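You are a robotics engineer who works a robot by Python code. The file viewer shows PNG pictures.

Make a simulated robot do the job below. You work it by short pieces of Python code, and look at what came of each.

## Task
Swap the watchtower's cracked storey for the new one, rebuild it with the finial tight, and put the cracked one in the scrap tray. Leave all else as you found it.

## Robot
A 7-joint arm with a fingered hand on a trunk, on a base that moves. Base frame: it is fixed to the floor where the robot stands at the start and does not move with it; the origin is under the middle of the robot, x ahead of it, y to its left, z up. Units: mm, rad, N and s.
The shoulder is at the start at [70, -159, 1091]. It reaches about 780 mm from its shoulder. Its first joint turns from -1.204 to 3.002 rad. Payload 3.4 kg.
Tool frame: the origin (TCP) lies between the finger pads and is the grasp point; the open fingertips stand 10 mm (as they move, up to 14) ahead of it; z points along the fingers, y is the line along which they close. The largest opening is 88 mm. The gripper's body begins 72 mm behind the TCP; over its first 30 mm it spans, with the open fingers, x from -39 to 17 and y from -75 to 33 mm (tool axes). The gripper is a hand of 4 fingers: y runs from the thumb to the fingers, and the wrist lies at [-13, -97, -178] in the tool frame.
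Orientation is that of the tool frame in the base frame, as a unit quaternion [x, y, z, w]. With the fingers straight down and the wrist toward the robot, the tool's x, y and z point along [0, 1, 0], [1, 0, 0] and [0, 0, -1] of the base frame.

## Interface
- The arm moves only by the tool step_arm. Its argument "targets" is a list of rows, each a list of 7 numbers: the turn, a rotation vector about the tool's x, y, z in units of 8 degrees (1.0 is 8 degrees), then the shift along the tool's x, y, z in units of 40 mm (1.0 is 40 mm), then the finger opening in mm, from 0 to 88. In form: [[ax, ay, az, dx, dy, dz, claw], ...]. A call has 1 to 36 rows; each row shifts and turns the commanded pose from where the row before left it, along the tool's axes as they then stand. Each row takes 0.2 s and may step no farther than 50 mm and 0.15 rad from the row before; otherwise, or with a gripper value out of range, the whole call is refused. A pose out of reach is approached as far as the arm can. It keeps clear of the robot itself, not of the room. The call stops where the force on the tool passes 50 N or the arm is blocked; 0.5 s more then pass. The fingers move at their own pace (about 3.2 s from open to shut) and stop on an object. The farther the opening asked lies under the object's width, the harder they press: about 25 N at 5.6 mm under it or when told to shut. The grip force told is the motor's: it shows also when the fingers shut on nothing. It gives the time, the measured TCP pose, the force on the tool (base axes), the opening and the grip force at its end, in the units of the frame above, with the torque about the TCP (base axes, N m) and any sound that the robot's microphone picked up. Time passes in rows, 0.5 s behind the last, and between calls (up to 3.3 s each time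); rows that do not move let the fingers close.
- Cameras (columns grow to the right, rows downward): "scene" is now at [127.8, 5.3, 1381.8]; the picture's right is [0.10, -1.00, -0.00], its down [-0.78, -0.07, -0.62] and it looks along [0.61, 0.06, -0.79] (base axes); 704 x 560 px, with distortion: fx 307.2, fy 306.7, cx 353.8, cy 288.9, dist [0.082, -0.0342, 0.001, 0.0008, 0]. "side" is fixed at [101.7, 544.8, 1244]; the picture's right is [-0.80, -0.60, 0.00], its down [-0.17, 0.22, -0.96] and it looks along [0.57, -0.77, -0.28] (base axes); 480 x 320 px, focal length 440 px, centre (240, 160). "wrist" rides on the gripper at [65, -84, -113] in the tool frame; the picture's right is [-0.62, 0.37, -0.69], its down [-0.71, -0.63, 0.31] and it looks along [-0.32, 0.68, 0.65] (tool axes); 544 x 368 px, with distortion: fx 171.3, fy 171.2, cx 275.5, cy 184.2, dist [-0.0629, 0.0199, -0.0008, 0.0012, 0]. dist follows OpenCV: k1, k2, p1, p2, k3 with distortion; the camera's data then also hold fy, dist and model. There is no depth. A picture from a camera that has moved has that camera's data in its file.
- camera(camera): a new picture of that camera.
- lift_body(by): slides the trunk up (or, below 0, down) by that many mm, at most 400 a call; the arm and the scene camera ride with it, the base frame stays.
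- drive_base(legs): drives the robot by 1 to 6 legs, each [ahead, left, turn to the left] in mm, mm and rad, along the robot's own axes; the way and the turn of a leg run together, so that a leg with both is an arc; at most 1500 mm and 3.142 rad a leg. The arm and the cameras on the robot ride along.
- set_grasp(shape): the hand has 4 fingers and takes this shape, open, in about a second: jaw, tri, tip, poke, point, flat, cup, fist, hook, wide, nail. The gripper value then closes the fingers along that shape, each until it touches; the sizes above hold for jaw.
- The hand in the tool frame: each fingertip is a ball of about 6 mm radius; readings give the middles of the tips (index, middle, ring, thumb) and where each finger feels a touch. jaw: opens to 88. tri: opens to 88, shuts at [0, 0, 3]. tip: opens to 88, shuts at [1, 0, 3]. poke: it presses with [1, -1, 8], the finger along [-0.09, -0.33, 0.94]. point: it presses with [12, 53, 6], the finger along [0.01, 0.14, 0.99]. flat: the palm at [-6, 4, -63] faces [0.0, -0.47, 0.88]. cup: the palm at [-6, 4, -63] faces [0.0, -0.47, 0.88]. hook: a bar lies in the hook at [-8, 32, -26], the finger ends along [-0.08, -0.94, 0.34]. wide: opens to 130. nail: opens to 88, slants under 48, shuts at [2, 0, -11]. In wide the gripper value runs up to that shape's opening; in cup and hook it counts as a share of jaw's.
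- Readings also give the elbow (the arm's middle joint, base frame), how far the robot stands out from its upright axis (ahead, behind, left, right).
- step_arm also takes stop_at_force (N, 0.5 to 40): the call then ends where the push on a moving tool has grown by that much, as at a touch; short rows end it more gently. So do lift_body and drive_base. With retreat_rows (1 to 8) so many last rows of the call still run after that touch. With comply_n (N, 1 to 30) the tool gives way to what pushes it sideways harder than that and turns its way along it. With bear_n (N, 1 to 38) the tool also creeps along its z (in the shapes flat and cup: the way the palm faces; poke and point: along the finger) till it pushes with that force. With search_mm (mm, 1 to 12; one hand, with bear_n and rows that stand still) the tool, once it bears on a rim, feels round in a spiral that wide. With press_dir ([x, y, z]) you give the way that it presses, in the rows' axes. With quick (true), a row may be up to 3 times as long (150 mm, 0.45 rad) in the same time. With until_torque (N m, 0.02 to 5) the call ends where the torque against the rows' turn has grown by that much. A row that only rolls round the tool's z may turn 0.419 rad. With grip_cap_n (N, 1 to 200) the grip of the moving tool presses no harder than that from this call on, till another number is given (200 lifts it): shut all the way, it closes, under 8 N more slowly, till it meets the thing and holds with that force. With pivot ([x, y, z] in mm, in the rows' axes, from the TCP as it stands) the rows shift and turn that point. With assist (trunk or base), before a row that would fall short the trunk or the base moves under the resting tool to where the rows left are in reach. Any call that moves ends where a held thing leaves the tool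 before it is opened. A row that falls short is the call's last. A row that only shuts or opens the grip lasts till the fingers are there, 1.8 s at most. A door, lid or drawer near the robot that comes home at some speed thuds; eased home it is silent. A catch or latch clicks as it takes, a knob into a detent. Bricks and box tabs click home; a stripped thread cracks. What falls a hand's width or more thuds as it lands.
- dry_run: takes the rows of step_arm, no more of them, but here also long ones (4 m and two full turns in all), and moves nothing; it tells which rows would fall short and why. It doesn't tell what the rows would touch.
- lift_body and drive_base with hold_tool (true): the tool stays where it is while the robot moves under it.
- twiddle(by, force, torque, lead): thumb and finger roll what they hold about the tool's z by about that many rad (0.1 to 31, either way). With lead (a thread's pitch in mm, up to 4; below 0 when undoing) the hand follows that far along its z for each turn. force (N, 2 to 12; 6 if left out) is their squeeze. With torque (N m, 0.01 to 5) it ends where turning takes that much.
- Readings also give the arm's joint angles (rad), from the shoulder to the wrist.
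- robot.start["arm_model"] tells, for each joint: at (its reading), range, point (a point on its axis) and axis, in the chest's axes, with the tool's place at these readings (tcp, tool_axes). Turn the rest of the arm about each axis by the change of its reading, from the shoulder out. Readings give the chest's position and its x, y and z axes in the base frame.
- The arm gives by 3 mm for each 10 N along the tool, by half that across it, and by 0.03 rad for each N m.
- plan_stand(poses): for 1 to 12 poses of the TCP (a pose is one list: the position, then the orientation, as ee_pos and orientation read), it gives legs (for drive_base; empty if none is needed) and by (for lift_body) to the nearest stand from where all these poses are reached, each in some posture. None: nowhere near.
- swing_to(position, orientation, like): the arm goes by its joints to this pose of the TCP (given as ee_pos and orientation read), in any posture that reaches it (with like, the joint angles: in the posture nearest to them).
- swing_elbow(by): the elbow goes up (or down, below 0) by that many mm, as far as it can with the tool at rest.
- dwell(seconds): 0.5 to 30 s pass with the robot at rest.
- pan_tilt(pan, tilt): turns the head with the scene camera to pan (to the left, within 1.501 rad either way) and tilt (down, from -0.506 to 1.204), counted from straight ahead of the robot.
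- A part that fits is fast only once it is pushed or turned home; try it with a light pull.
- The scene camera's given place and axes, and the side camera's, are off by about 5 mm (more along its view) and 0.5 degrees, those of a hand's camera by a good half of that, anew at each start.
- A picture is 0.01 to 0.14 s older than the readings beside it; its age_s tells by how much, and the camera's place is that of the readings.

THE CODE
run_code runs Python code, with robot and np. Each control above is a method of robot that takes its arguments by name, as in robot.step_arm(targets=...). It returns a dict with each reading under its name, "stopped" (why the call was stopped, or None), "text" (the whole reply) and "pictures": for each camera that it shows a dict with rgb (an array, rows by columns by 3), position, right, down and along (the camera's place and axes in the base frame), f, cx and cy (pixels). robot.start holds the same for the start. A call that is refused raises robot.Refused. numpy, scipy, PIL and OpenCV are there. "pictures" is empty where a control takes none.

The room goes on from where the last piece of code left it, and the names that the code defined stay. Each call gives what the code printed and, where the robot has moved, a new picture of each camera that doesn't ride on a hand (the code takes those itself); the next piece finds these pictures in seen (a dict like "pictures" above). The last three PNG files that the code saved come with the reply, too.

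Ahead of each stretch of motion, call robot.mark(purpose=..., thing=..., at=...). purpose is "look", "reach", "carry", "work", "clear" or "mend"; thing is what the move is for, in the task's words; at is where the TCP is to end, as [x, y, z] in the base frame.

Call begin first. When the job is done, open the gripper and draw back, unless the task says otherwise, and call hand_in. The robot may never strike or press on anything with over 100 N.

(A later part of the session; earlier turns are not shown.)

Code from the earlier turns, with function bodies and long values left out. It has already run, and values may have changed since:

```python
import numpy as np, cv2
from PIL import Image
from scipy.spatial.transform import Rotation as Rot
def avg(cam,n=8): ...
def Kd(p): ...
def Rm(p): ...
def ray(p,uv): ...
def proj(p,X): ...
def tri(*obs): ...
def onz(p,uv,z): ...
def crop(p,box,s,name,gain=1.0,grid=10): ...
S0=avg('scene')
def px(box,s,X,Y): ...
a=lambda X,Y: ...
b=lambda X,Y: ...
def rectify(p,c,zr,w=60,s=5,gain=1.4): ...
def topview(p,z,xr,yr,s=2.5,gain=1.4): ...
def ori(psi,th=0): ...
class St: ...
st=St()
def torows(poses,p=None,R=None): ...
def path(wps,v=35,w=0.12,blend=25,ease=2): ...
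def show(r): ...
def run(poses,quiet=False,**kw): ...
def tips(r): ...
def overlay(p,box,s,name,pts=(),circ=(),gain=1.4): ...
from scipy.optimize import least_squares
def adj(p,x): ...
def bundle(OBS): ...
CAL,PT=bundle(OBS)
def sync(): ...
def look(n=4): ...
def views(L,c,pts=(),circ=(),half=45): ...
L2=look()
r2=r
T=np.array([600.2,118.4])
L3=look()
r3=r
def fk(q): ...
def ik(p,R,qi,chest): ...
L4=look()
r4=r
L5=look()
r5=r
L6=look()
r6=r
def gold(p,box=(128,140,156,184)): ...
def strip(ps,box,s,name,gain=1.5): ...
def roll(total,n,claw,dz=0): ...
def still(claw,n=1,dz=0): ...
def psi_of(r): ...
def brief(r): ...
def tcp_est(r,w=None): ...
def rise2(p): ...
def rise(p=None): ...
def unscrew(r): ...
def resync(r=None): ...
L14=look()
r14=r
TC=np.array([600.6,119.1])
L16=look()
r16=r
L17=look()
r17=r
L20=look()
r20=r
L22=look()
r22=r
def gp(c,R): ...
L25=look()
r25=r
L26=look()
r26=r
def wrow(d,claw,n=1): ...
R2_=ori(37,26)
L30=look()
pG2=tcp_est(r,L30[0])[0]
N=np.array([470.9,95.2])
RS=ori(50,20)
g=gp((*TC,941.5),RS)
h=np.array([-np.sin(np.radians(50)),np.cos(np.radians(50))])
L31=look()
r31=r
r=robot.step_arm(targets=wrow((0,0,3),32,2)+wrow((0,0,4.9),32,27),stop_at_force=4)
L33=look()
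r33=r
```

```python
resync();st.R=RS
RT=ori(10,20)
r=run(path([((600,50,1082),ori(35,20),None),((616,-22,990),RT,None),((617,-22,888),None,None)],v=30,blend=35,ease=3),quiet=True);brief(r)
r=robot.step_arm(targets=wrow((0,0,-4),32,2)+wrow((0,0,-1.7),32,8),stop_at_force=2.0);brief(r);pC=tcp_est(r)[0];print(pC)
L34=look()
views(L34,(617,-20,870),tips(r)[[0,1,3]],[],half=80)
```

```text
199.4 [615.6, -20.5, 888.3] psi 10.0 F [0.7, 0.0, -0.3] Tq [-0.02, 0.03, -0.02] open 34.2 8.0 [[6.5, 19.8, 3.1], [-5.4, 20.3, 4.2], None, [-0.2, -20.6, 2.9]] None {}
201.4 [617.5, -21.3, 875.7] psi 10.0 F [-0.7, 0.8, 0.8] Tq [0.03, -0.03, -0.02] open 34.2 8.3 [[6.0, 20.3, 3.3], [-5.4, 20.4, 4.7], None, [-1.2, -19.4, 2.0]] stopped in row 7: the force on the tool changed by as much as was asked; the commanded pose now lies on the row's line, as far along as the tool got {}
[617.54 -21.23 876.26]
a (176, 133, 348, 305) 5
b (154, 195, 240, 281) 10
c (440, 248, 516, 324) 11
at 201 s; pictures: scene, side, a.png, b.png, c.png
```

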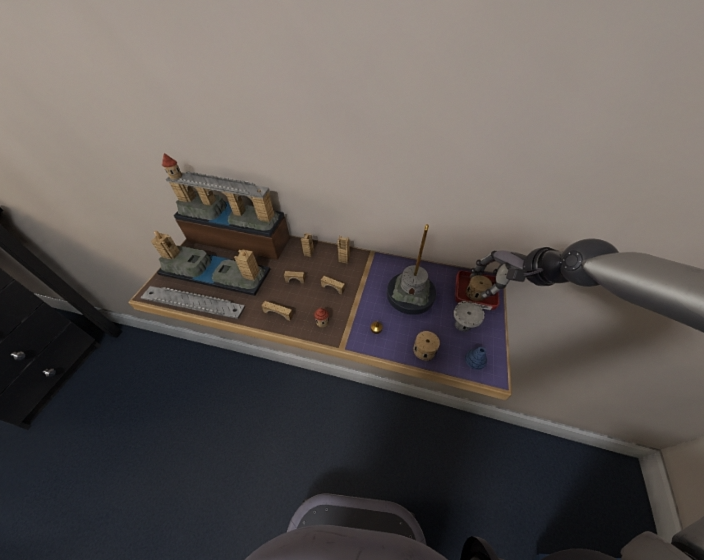

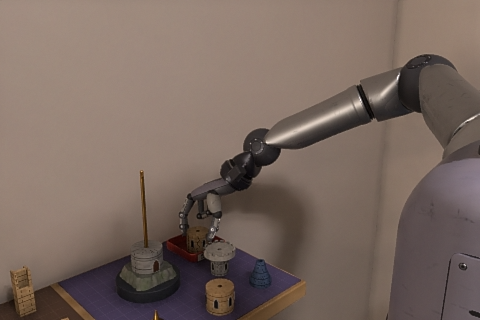

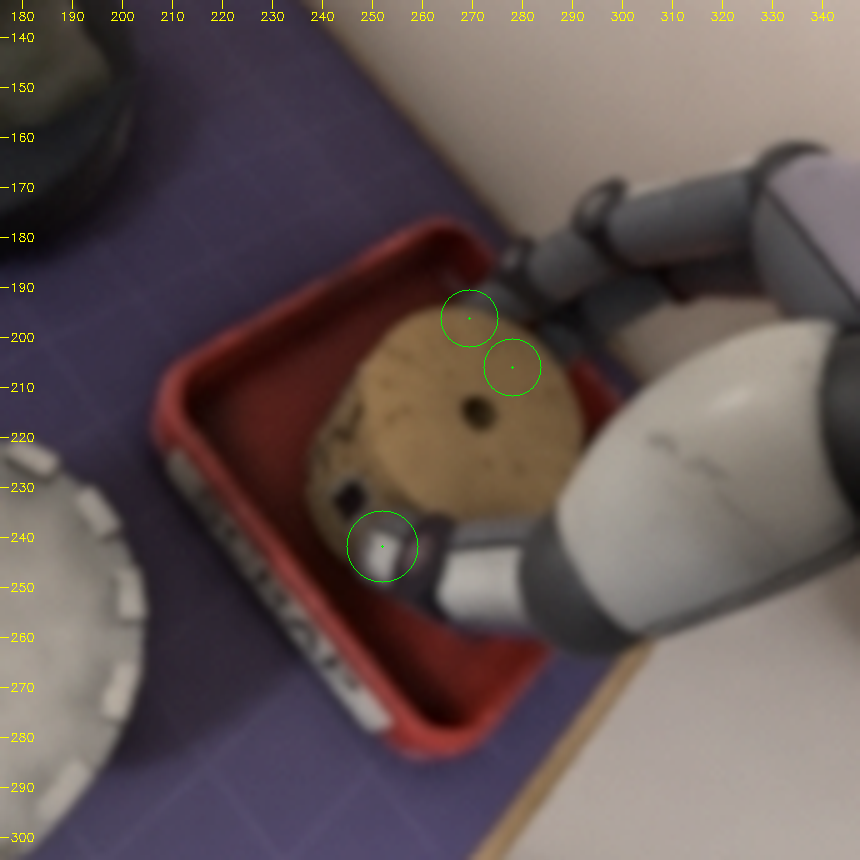

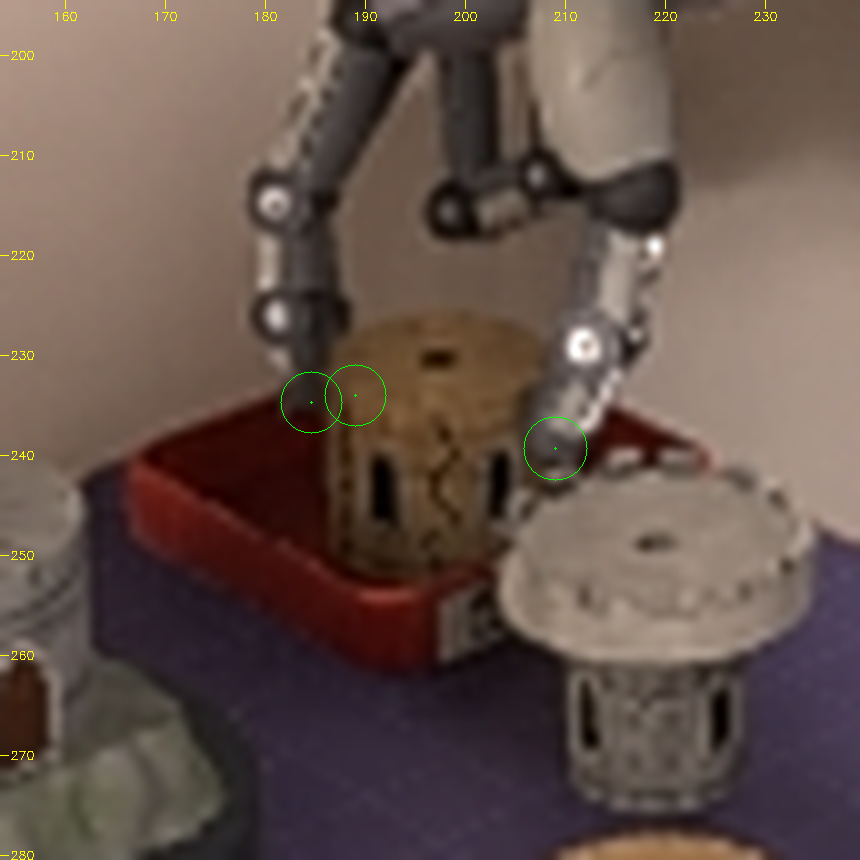

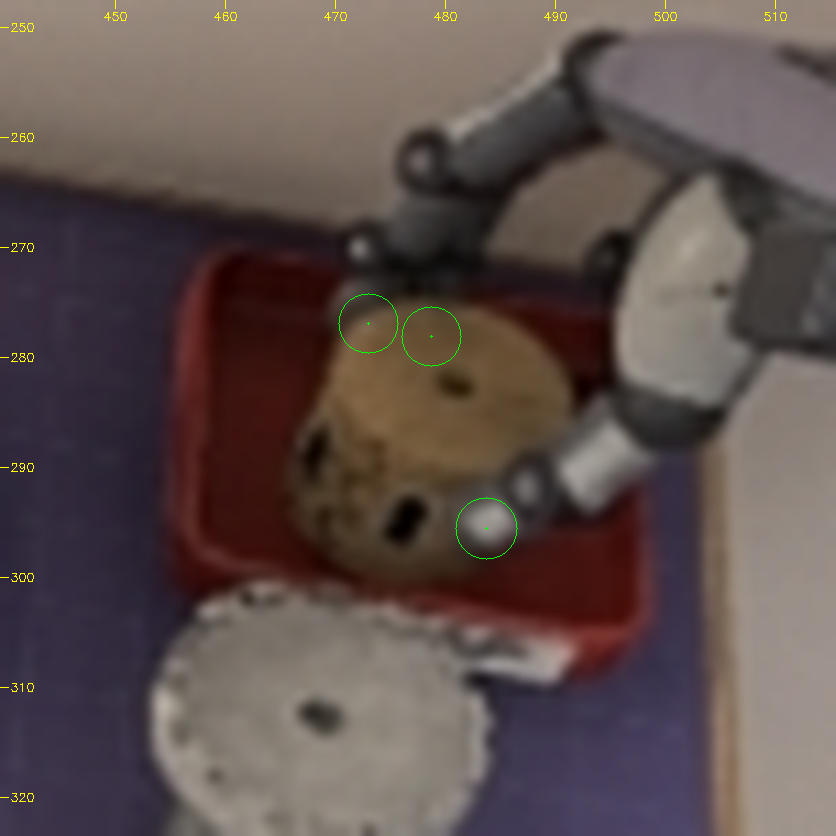

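```python
robot.mark(purpose='clear',thing='cracked storey',at=[612,-20,930])
st.p=pC.copy();st.R=RT
r=run([(st.p,st.R,52)],quiet=True);brief(r)
RN=ori(23,20);g=gp((471.2,95.5,869.8),RN);print(g)
robot.mark(purpose='reach',thing='new storey',at=[float(x) for x in g])
r=run(path([((pC[0]-1,pC[1],945),None,54),((*g[:2],950),RN,58),((*g[:2],897),None,58)],v=28,blend=35,ease=3),quiet=True);brief(r)
L35=look();r35=r;print(tcp_est(r,L35[0]))
views(L35,(*N,880),tips(r)[[0,1,3]],[((*N,881),21.3),((*N,845),21.3)],half=55)
```

```text
202.6 [617.1, -21.4, 875.6] psi 10.0 F [0.15, -0.1, 0.14] Tq [0.01, -0.01, 0.03] open 55.0 0.2 None None {}
[471.6   94.56 872.62]
206.0 [470.7, 94.9, 897.0] psi 22.9 F [-0.5, 0.5, -0.7] Tq [0.02, -0.02, 0.02] open 60.2 0.1 None None {}
(array([470.78,  94.51, 896.84]), array([470.86,  94.12, 896.68]))
a (202, 166, 316, 280) 7
b (181, 248, 257, 324) 11
c (398, 311, 458, 371) 15
at 206 s; pictures: scene, side, a.png, b.png, c.png
```

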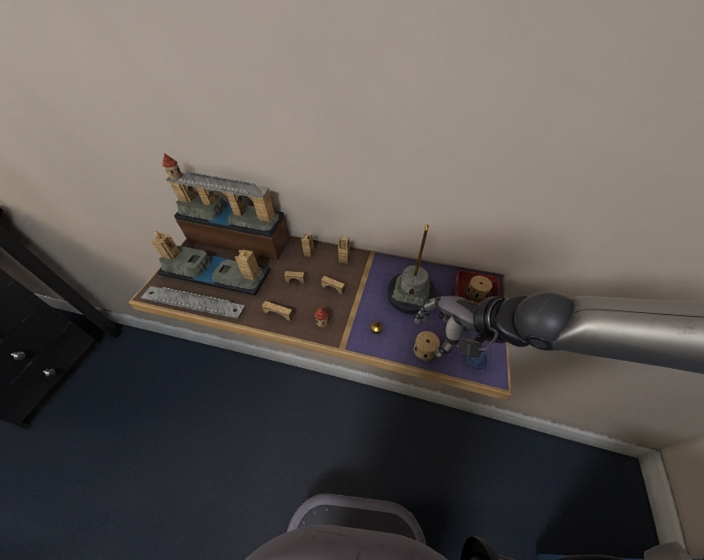

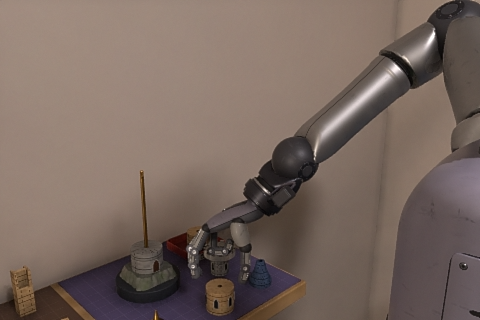

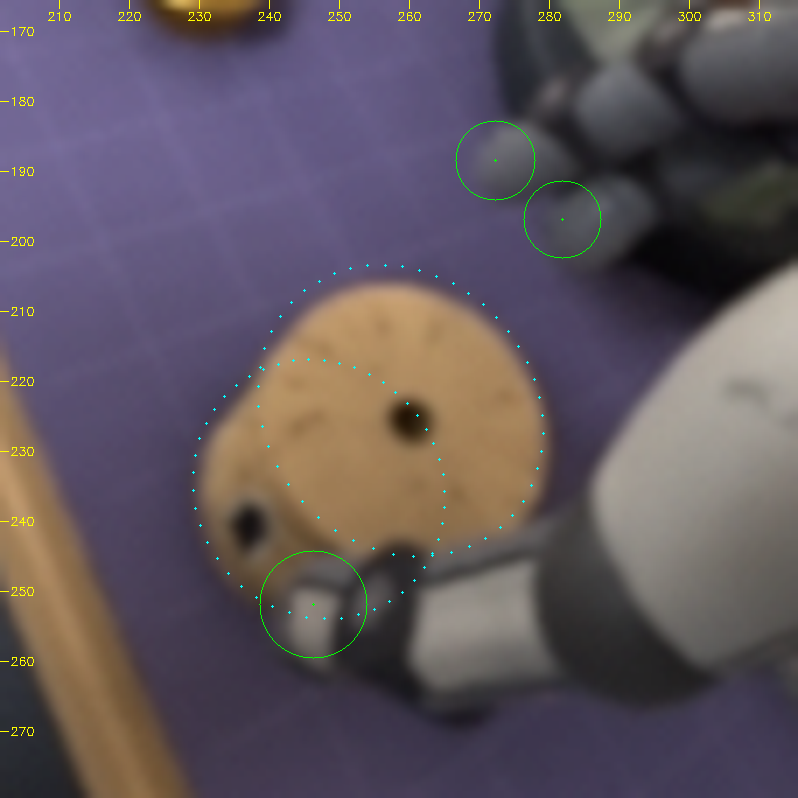

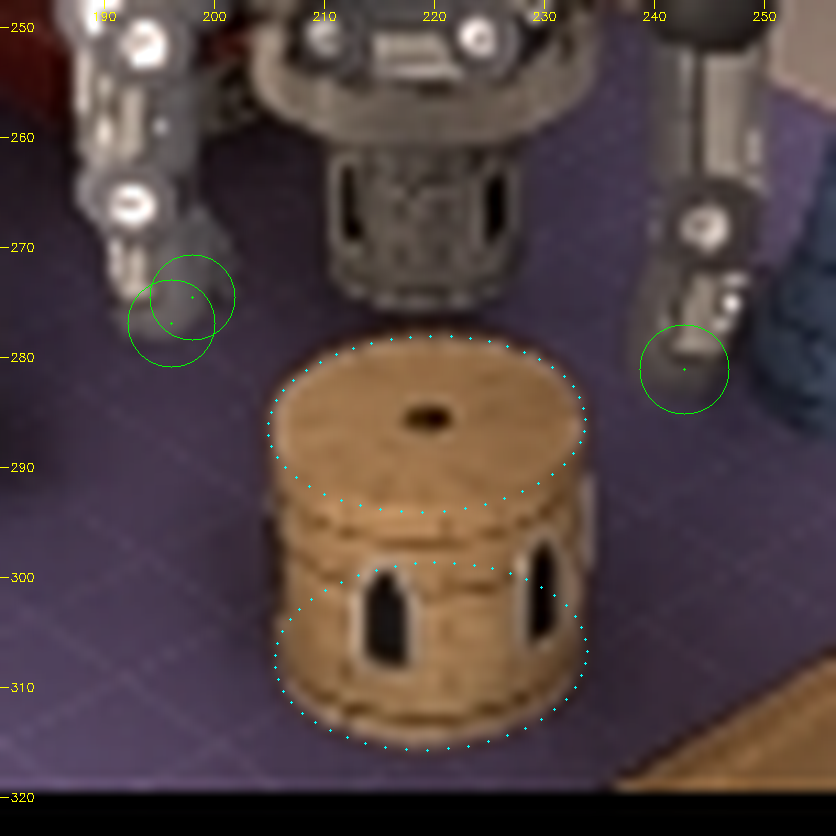

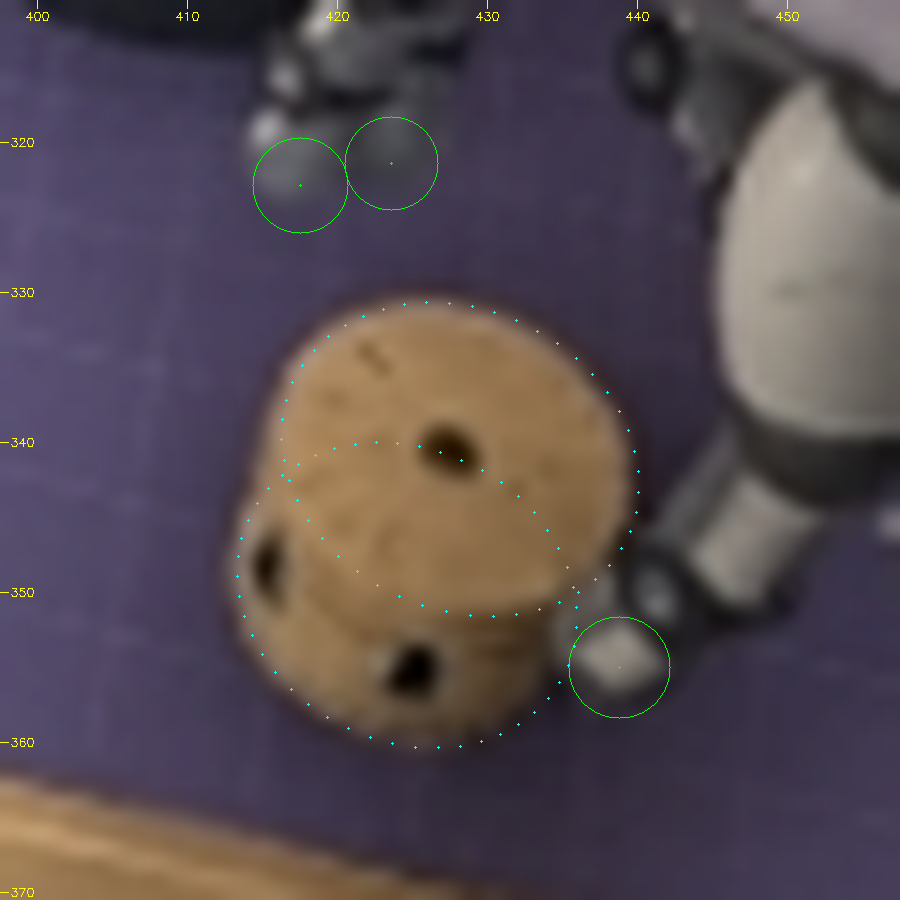

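```python
Ls=[(L2,r2),(L3,r3),(L4,r4),(L5,r5),(L6,r6),(L14,r14),(L16,r16),(L17,r17),(L20,r20),(L22,r22),(L25,r25),(L26,r26),(L31,r31),(L33,r33),(L35,r35)]
WT=dict(L2[0])
WT['position']=np.mean([Rot.from_quat(r_['orientation']).inv().apply(L[0]['position']-np.array(r_['ee_pos'])) for L,r_ in Ls],0)
for k in('right','down','along'):WT[k]=np.mean([Rot.from_quat(r_['orientation']).inv().apply(L[0][k]) for L,r_ in Ls],0)
print(WT['position']);OFF=WT['position']
def wcam(R,rgb=None):
    q=dict(WT)
    for k in('position','right','down','along'):q[k]=R.apply(WT[k])
    if rgb is not None:q['rgb']=rgb
    return q
ref=onz(wcam(RN),(270.6,214.7),8.1);now=onz(wcam(RN),(260.1,225.4),-15.9);print(ref,now)
d=now-ref;print(d)
resync();st.R=RN
r=run(path([(st.p+d,None,52)],v=9),quiet=True);brief(r)
L36=look()
r=robot.step_arm(targets=still(32,3));brief(r);print(r['fingertips'],tcp_est(r));st.g=32
L37=look();r37=r
strip([L33[0],L36[0],L37[0]],(228,180,302,260),6,'a.png')
strip([L36[1],L37[1]],(190,260,250,320),9,'b.png')
```

```text
[  66.66  -83.98 -116.09]
[-0.32 -0.78  8.1 ] [ -1.1   -1.36 -15.9 ]
[ -0.78  -0.58 -24.  ]
207.6 [470.2, 93.4, 871.4] psi 22.9 F [-0.4, -0.3, 1.2] Tq [-0.02, -0.01, 0.04] open 49.7 0.1 None None {}
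209.4 [470.4, 93.3, 871.3] psi 22.9 F [0.29, -0.16, -0.04] Tq [0.02, 0.01, 0.02] open 36.3 5.6 [[5.6, 21.0, 3.4], [-5.4, 21.1, 4.3], None, [-0.6, -20.3, 2.4]] None {}
[[6.9, 25.3, 2.5], [-7.2, 23.9, 3.5], [-21.2, -5.7, -52.6], [0.0, -25.0, 3.5]] (array([469.85,  93.81, 871.77]), array([469.3 ,  94.31, 872.24]))
at 209 s; pictures: scene, side, a.png, b.png
```

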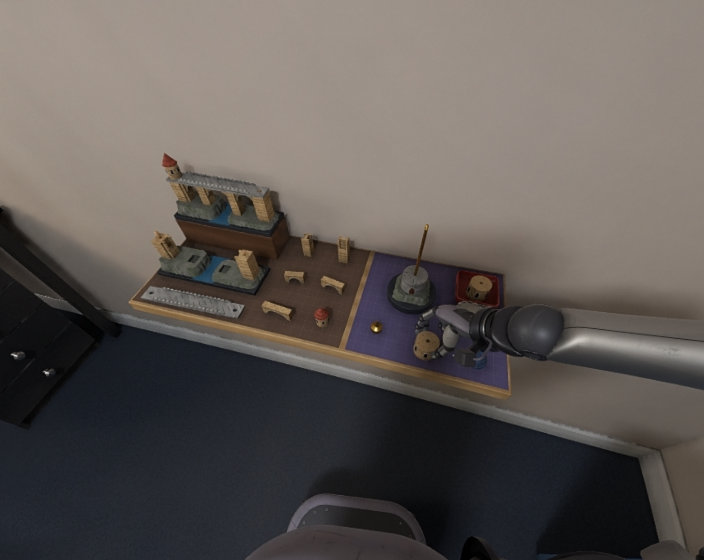

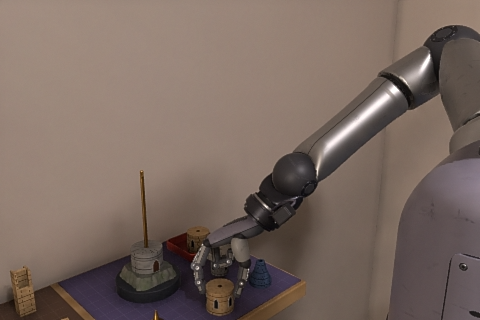

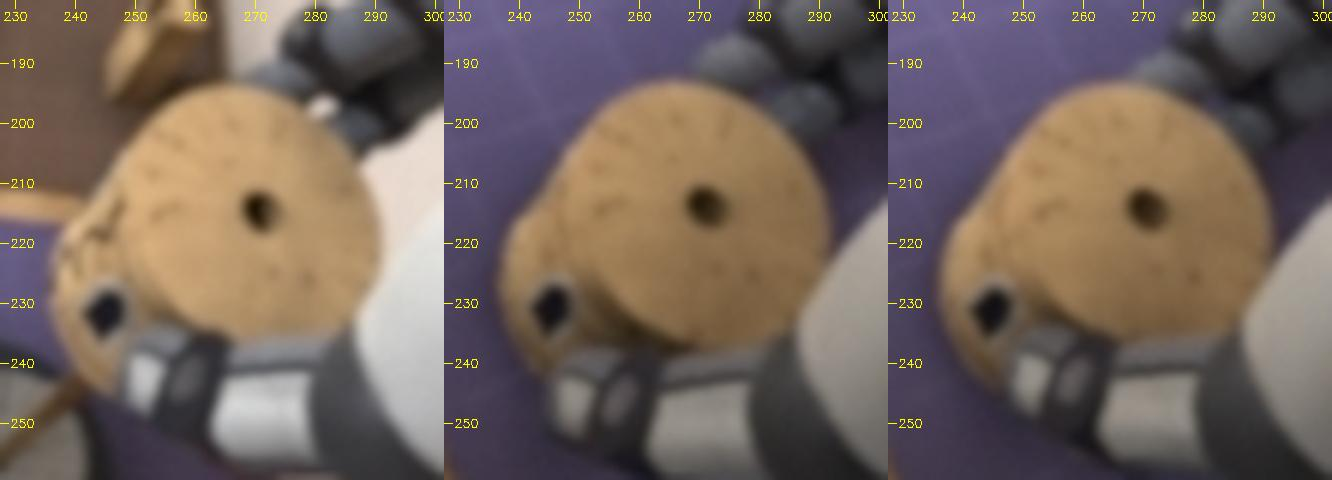

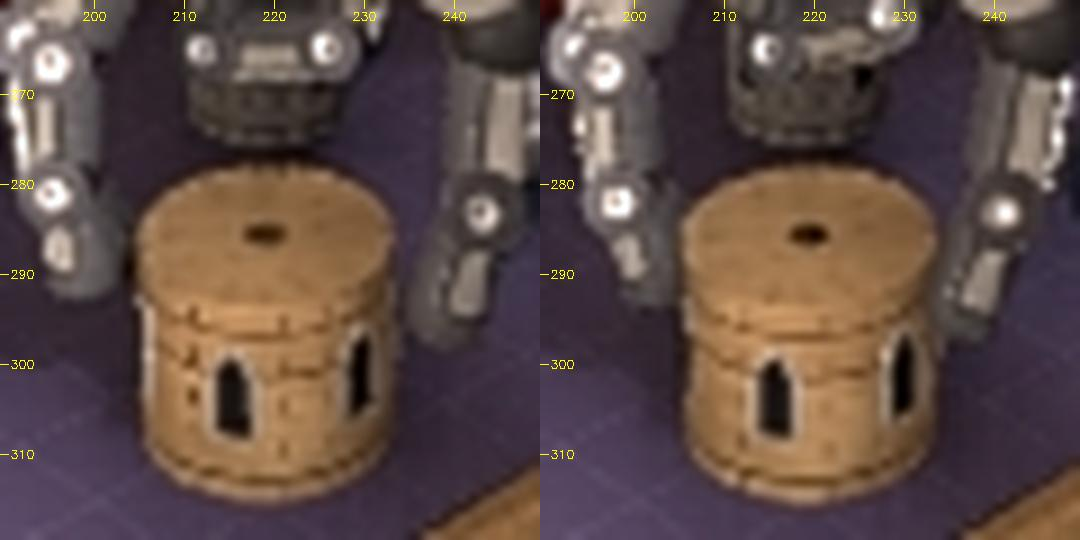

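```python
robot.mark(purpose='carry',thing='new storey',at=[601.3,118.4,942])
resync();st.R=RN
r=run(path([((st.p[0],st.p[1],940),None,None),((535,108,1082),RS,None),((601.2,118.6,1088),None,None),((601.2,118.6,1077),None,None)],v=28,blend=35,ease=3),quiet=True);brief(r)
L38=look(8);r38=r;print(tcp_est(r,L38[0]))
z=tcp_est(r,L38[0])[0][2]
views(L38,(*T,1060),[],[((*T,z+9),21.3),((*T,z-26.6),21.3)],half=45)
```

```text
212.7 [603.9, 119.0, 1077.2] psi 49.9 F [-0.9, 0.1, -1.5] Tq [0.03, 0.01, 0.02] open 35.8 8.2 [[5.6, 20.0, 3.1], [-5.6, 21.2, 4.0], None, [0.1, -20.1, 2.4]] None {}
(array([ 602.85,  119.54, 1077.21]), array([ 601.8 ,  120.08, 1077.23]))
a (211, 178, 305, 272) 9
b (109, 127, 171, 189) 14
c (402, 188, 458, 244) 16
at 213 s; pictures: scene, side, a.png, b.png, c.png
```

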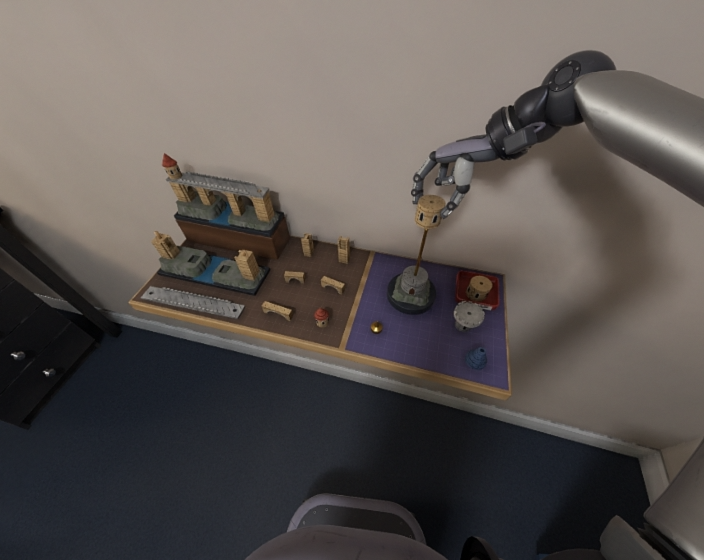

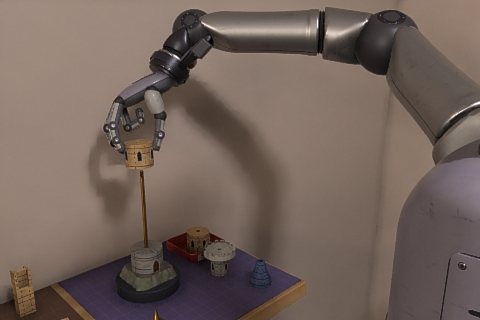

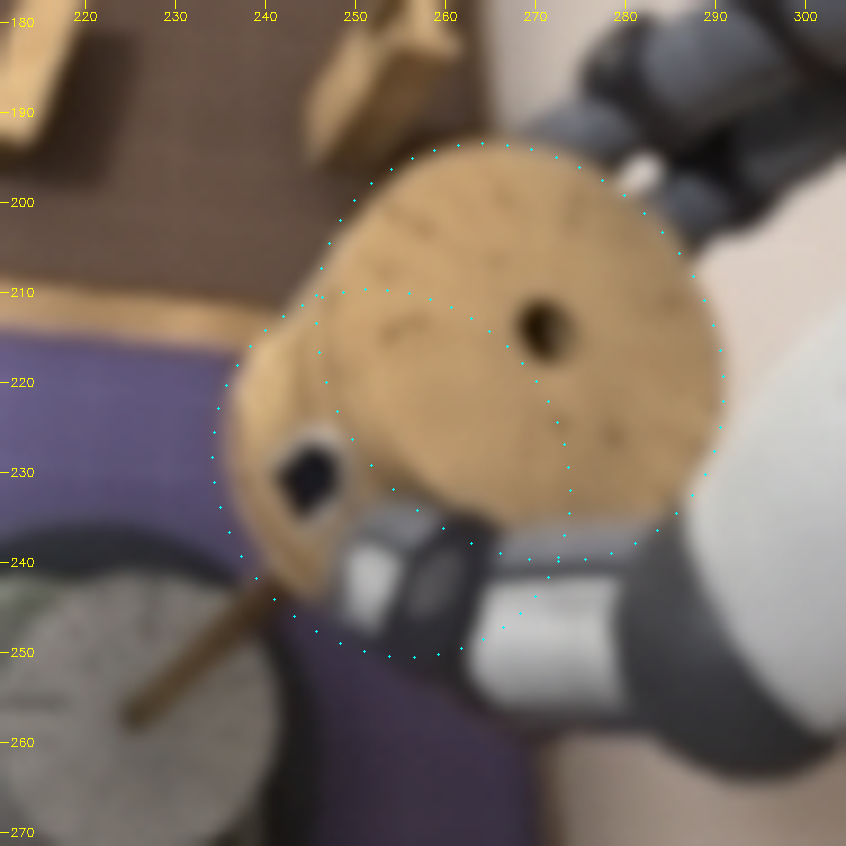

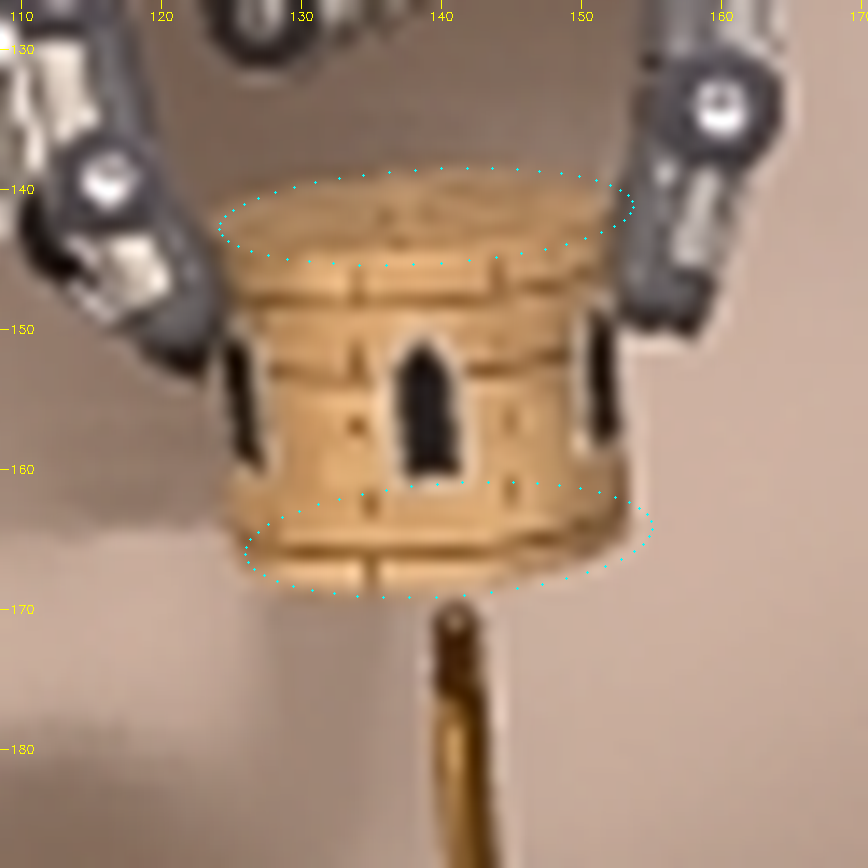

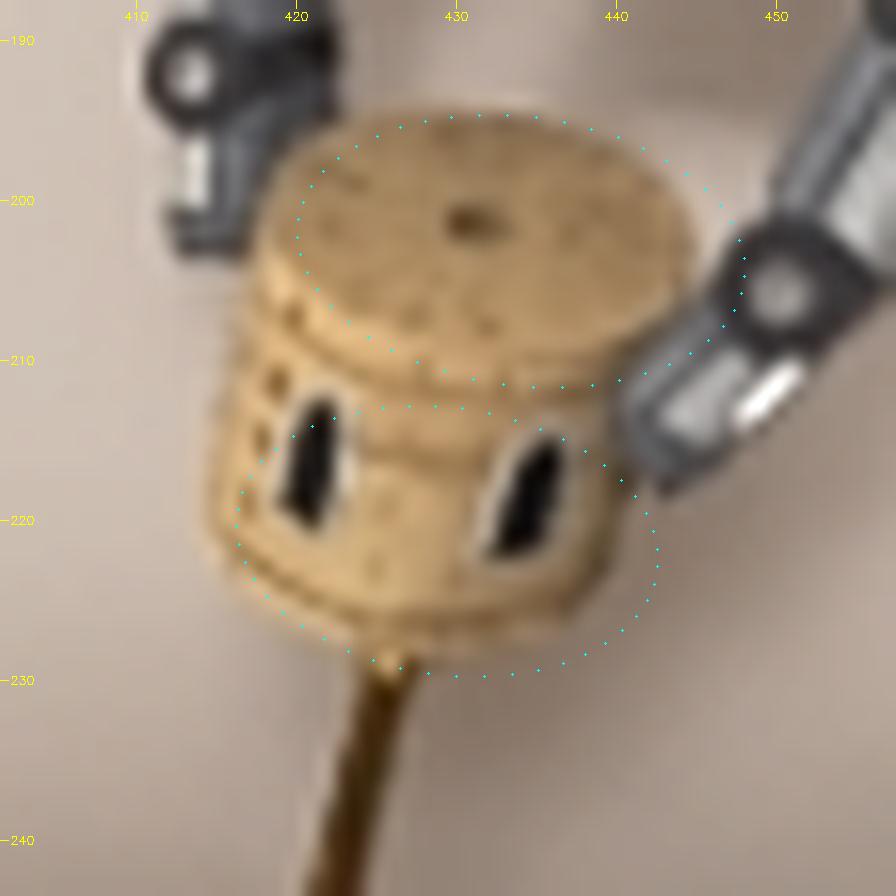

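```python
from scipy.ndimage import map_coordinates,gaussian_filter
def samp(im,uv): return np.stack([map_coordinates(im[...,c],[uv[...,1],uv[...,0]],order=3,mode='nearest') for c in range(3)],-1)
def edges(p,uv,nrm,w=2.0):
    im=p['rgb'].astype(float);x0,y0=np.maximum((uv.min(0)-12).astype(int),0);x1,y1=(uv.max(0)+12).astype(int);im=np.sqrt(im[y0:y1,x0:x1])
    t=np.arange(-w,w+.01,.1);S=samp(im,uv[:,None]+t[None,:,None]*nrm[:,None]-[x0,y0])
    S=np.concatenate([S.mean(-1,keepdims=True),1.5*(S[...,:1]-S[...,2:])],-1)
    g=np.linalg.norm(np.gradient(S,axis=1),axis=-1);i=g.argmax(1)
    ok=(i>1)&(i<len(t)-2);return t[i],g.max(1)*ok
def contour(p,c,sides,rims,tilt=(0,0)):
    """sides: (r,z0,z1); rims: (r,z,'front'|'back')"""
    c=np.array(c,float);o=p['position']-c;a0=np.arctan2(o[1],o[0]);D=np.hypot(*o[:2]);X=[];Tn=[]
    for r_,z0,z1 in sides:
        for s in(1,-1):
            an=a0+s*np.arccos(r_/D)
            for z in np.arange(z0,z1+.1,1.):X.append([r_*np.cos(an),r_*np.sin(an),z]);Tn.append([0,0,s])
    for r_,z,k in rims:
        for an in a0+(0 if k=='front' else np.pi)+np.radians(np.arange(-80,81,5)):
            X.append([r_*np.cos(an),r_*np.sin(an),z]);Tn.append([-np.sin(an),np.cos(an),0])
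    Rt=Rot.from_rotvec([tilt[0],tilt[1],0]);X=Rt.apply(X)+c;Tn=Rt.apply(Tn)
    uv=proj(p,X);t=proj(p,X+.1*Tn)-uv;t/=np.linalg.norm(t,axis=1)[:,None]
    return uv,np.stack([-t[:,1],t[:,0]],1)
def shift(p,du,dv): q=dict(p);q['cx']=p['cx']+du;q['cy']=p['cy']+dv;return q
def rodoff(p,z0=985,z1=1022):
    uv,n=contour(p,(*T,0),[(3,z0,z1)],[]);t,g=edges(p,uv,n,1.5);k=len(t)//2
    return (np.median(t[:k]*n[:k,0])+np.median(t[k:]*n[k:,0]))/2
SF=dict(L34[2]);SL=[L14,L16,L17,L20,L22,L25,L26,L31,L33,L34,L35,L38]
for k in('position','right','down','along'):SF[k]=np.mean([L[2][k] for L in SL],0)
SF=shift(SF,-1.3,-1.0)
def stat(p,ref,box):
    f=lambda q:cv2.GaussianBlur(q['rgb'][box[1]:box[3],box[0]:box[2]].astype(np.float32).mean(-1),(0,0),.7)
    M=np.eye(2,3,dtype=np.float32);_,M=cv2.findTransformECC(f(ref),f(p),M,cv2.MOTION_TRANSLATION,(3,100,1e-6),None,1);return M[:,2]
def scn(p):
    q=dict(SF);q['rgb']=p['rgb'];return shift(q,*stat(p,L34[2],(140,150,345,345)))
for L in(L30,L33,L34,L35,L38):
    print(stat(L[2],L34[2],(140,150,345,345)),rodoff(L[1]),rodoff(scn(L[2])))
overlay(scn(L34[2]),(405,215,445,285),13,'a.png',[],[((*T,1041),3),((*T,1000),3),((*T,915.5),3),((*T,915.5),25)])
overlay(L34[1],(120,160,170,260),10,'b.png',[],[((*T,1041),3),((*T,1000),3),((*T,915.5),3),((*T,915.5),25)])
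```

```text
[-0.09 -0.13] 0.04981144346176497 -0.04779934415027087
[-0.15 -0.39] 0.12462693875828895 0.2915500787850099
[-0. -0.] 0.12463630353007393 -0.023711400327622173
[0.22 0.08] 0.09968844032611002 -0.04790528679322875
[0.06 0.14] 0.0747499418939454 0.04912928175967071
at 213 s; pictures: a.png, b.png
```

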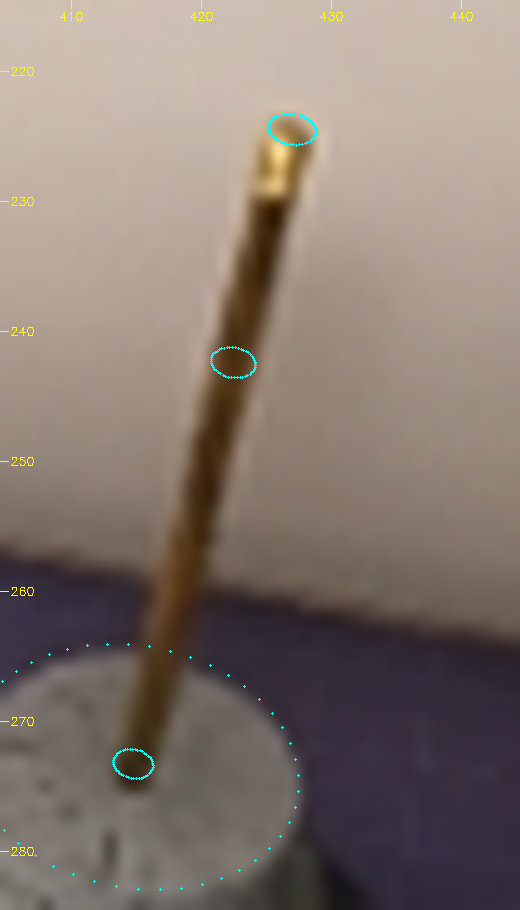

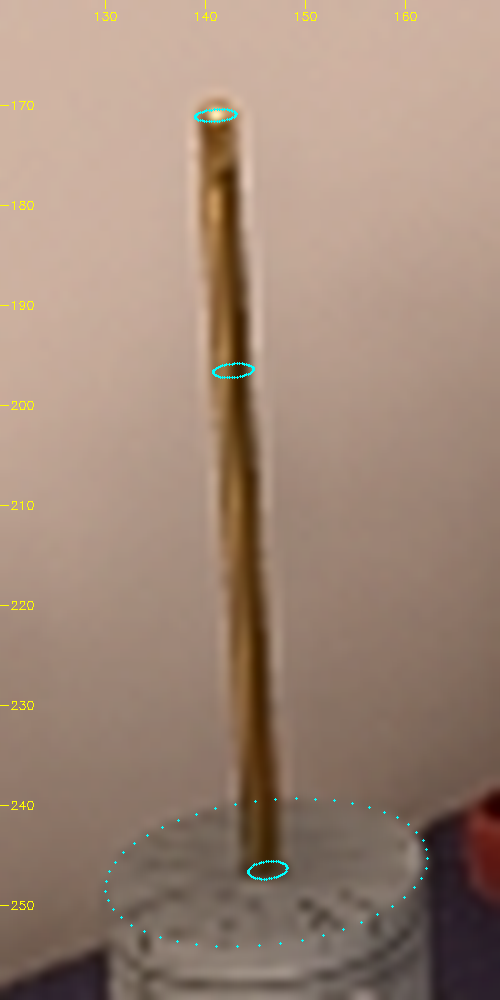

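```python
def cams(L,z0=985,z1=1018):
    D=shift(L[1],.1,0);S=shift(scn(L[2]),0,.3);S=shift(S,rodoff(S,z0,z1),0);return D,S
def fit(cs,c0,sides,rims,tilt=False,draw=True,ws=(2.2,1.5,1.1,1.1)):
    x=np.r_[np.array(c0,float),0,0,0]
    def model(p,x):
        return contour(p,x[:3],[(a+x[3],b_,c_) for a,b_,c_ in sides],[(a+x[3],b_,c_) for a,b_,c_ in rims],x[4:6]*np.pi/180)
    for w in ws:
        ob=[]
        for p in cs:
            uv,n=model(p,x);t,g=edges(p,uv,n,w);ob.append((p,uv+t[:,None]*n,n,np.sqrt(np.minimum(g/np.percentile(g,75),1))))
        def f(x):
            return np.concatenate([((model(p,x)[0]-e)*n).sum(1)*wt for p,e,n,wt in ob]+[x[3:4]*.5,x[4:6]*(.05 if tilt else 50)])
        s=least_squares(f,x,loss='soft_l1',f_scale=.25);x=s.x
    if draw:
        ims=[]
        for p,e,n,wt in ob:
            uv=model(p,x)[0];c=uv.mean(0).astype(int);h=28;box=(c[0]-h,c[1]-h,c[0]+h,c[1]+h);crop(p,box,10,'t.jpg',1.4);im=np.array(Image.open('t.jpg'))
            for u in (uv-box[:2]+.5)*10:cv2.circle(im,(int(u[0]),int(u[1])),1,(0,255,255),-1)
            for u in (e[wt>.3]-box[:2]+.5)*10:cv2.circle(im,(int(u[0]),int(u[1])),1,(255,0,0),-1)
            ims.append(im)
        Image.fromarray(np.hstack(ims)).save(draw if isinstance(draw,str) else 'a.png')
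    print('fit: off',x[:2]-T,'z %.1f dr %.2f'%(x[2],x[3]),'tilt',x[4:6],'rms %.2f'%np.sqrt(np.mean(s.fun**2)));return x
STO=([(21.2,0,10)],[(21.2,0,'front'),(21.2,35.6,'back')])
x=fit(cams(L33),(*T,1053),*STO,draw='b.png');x=fit(cams(L33),(*T,1053),*STO,tilt=True,draw=False)
x=fit(cams(L38),(601.5,120,1050.5),*STO,tilt=True,draw=False);x=fit(cams(L38),(601.5,120,1050.5),*STO)
```

```text
fit: off [-0.25 -1.09] z 1053.3 dr -1.01 tilt [-0.  0.] rms 0.37
fit: off [-0.87 -1.06] z 1053.4 dr -0.84 tilt [-1.32  3.33] rms 0.33
fit: off [-0.04  2.22] z 1051.1 dr -0.70 tilt [0.65 2.63] rms 0.31
fit: off [0.22 2.15] z 1051.0 dr -0.69 tilt [0. 0.] rms 0.30
at 213 s; pictures: b.png, a.png
```

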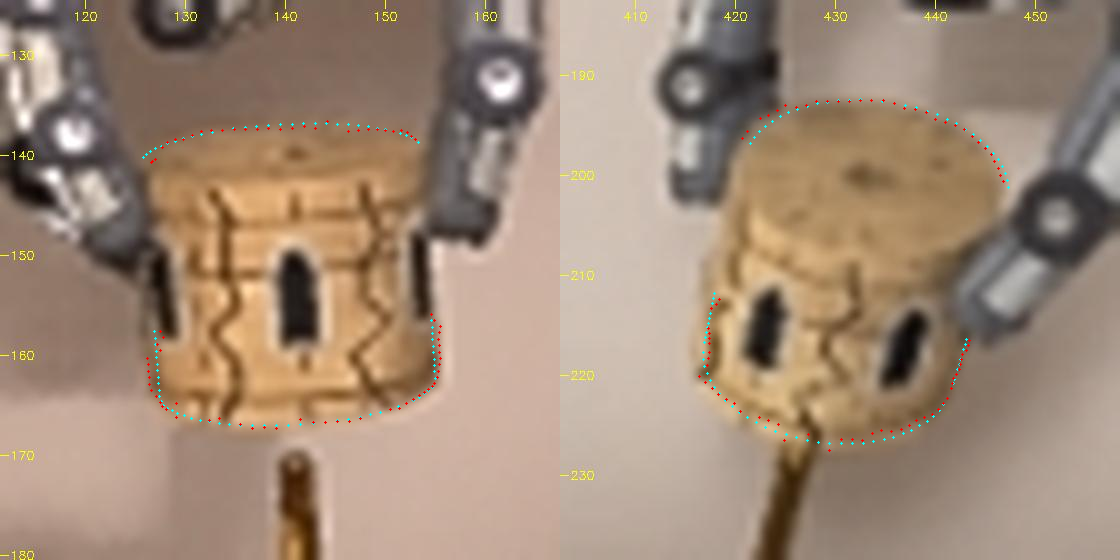

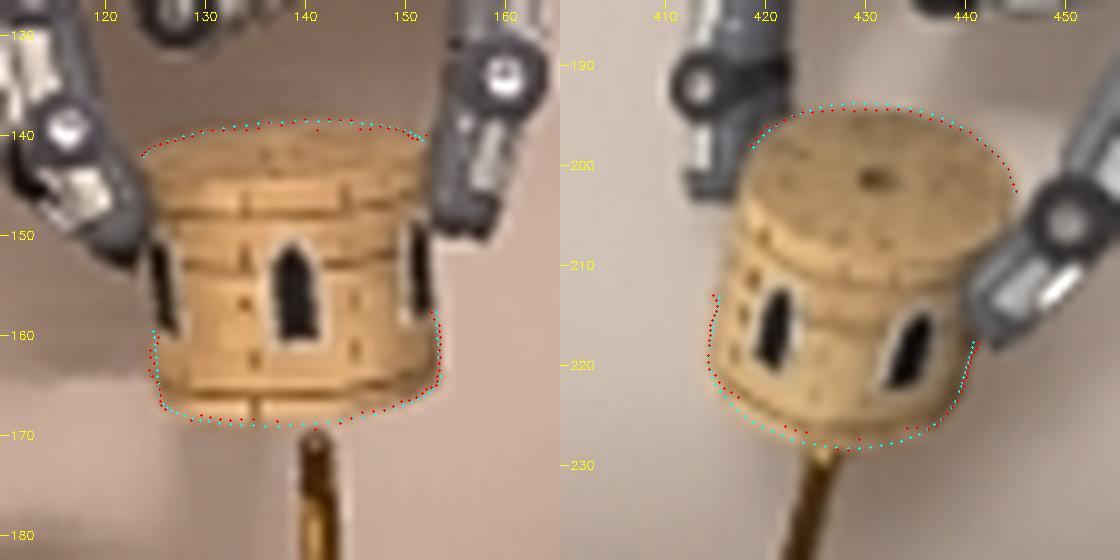

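```python
r=robot.step_arm(targets=wrow((-.15,-1.15,-2),32,2));brief(r)
L39=look(8);x=fit(cams(L39),(*T,1047),*STO)
```

```text
213.5 [602.0, 116.7, 1073.0] psi 49.8 F [-1.2, 0.1, -0.2] Tq [-0.04, -0.02, -0.03] open 35.8 8.0 [[6.2, 21.6, 2.8], [-5.4, 21.0, 4.1], None, [-0.8, -20.0, 2.5]] None {}
fit: off [-0.63 -0.72] z 1046.8 dr -0.64 tilt [0. 0.] rms 0.28
at 213 s; pictures: scene, side, a.png
```

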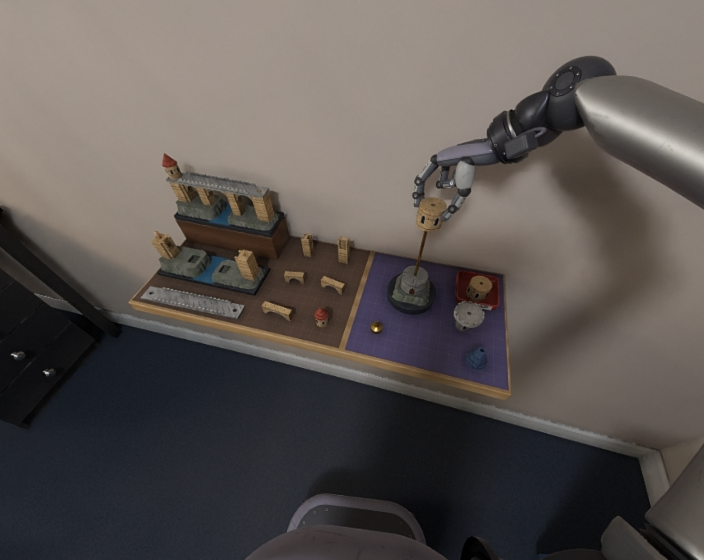

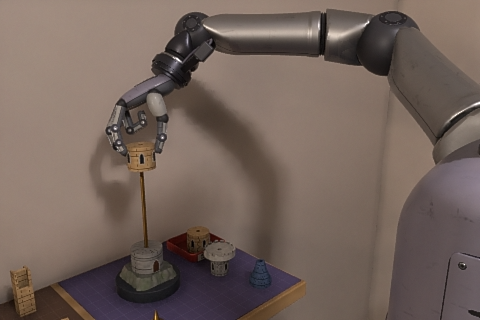

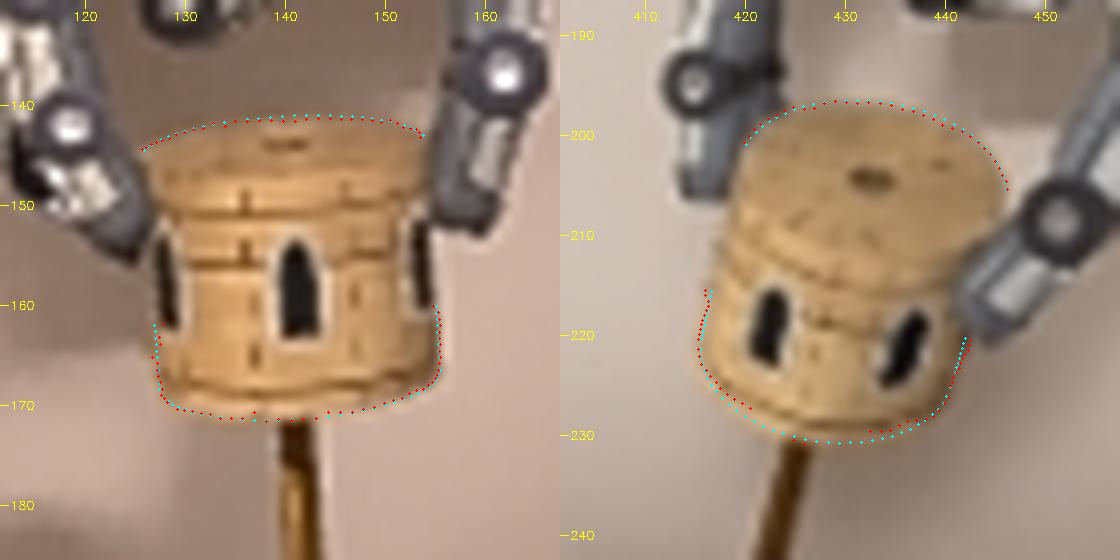

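```python
r=robot.step_arm(targets=wrow((.4,.4,-1.5),32)+wrow((0,0,-2),32,6),stop_at_force=3);brief(r)
if not r['stopped']:
    z=tcp_est(r)[0][2];n=int((z-947)/4.9)
    r=robot.step_arm(targets=wrow((0,0,-4.9),32,n)+wrow((0,0,-1.6),32,9),stop_at_force=3.5);brief(r)
L40=look();print(tcp_est(r,L40[0]));z=r['ee_pos'][2]
views(L40,(*T,z-5),[],[((*T,951),21.3),((*T,915.5),21.3)],half=55)
```

```text
215.2 [602.7, 117.5, 1060.0] psi 49.9 F [0.2, 0.4, -1.6] Tq [-0.01, 0.0, -0.02] open 35.8 8.1 [[6.1, 21.1, 3.5], [-6.1, 21.0, 4.5], None, [0.9, -20.2, 2.0]] None {}
220.9 [602.6, 116.6, 945.2] psi 49.9 F [-1.2, 2.8, -1.9] Tq [-0.02, 0.0, -0.02] open 36.1 8.3 [[6.1, 20.7, 3.1], [-6.2, 20.9, 4.2], None, [0.0, -20.6, 2.5]] stopped in row 26: the force on the tool changed by as much as was asked; the commanded pose now lies on the row's line, as far along as the tool got {}
(array([601.65, 116.94, 945.66]), array([600.7 , 117.28, 946.13]))
a (203, 158, 323, 278) 7
b (109, 196, 181, 268) 12
c (389, 237, 447, 295) 15
at 221 s; pictures: scene, side, a.png, b.png, c.png
```

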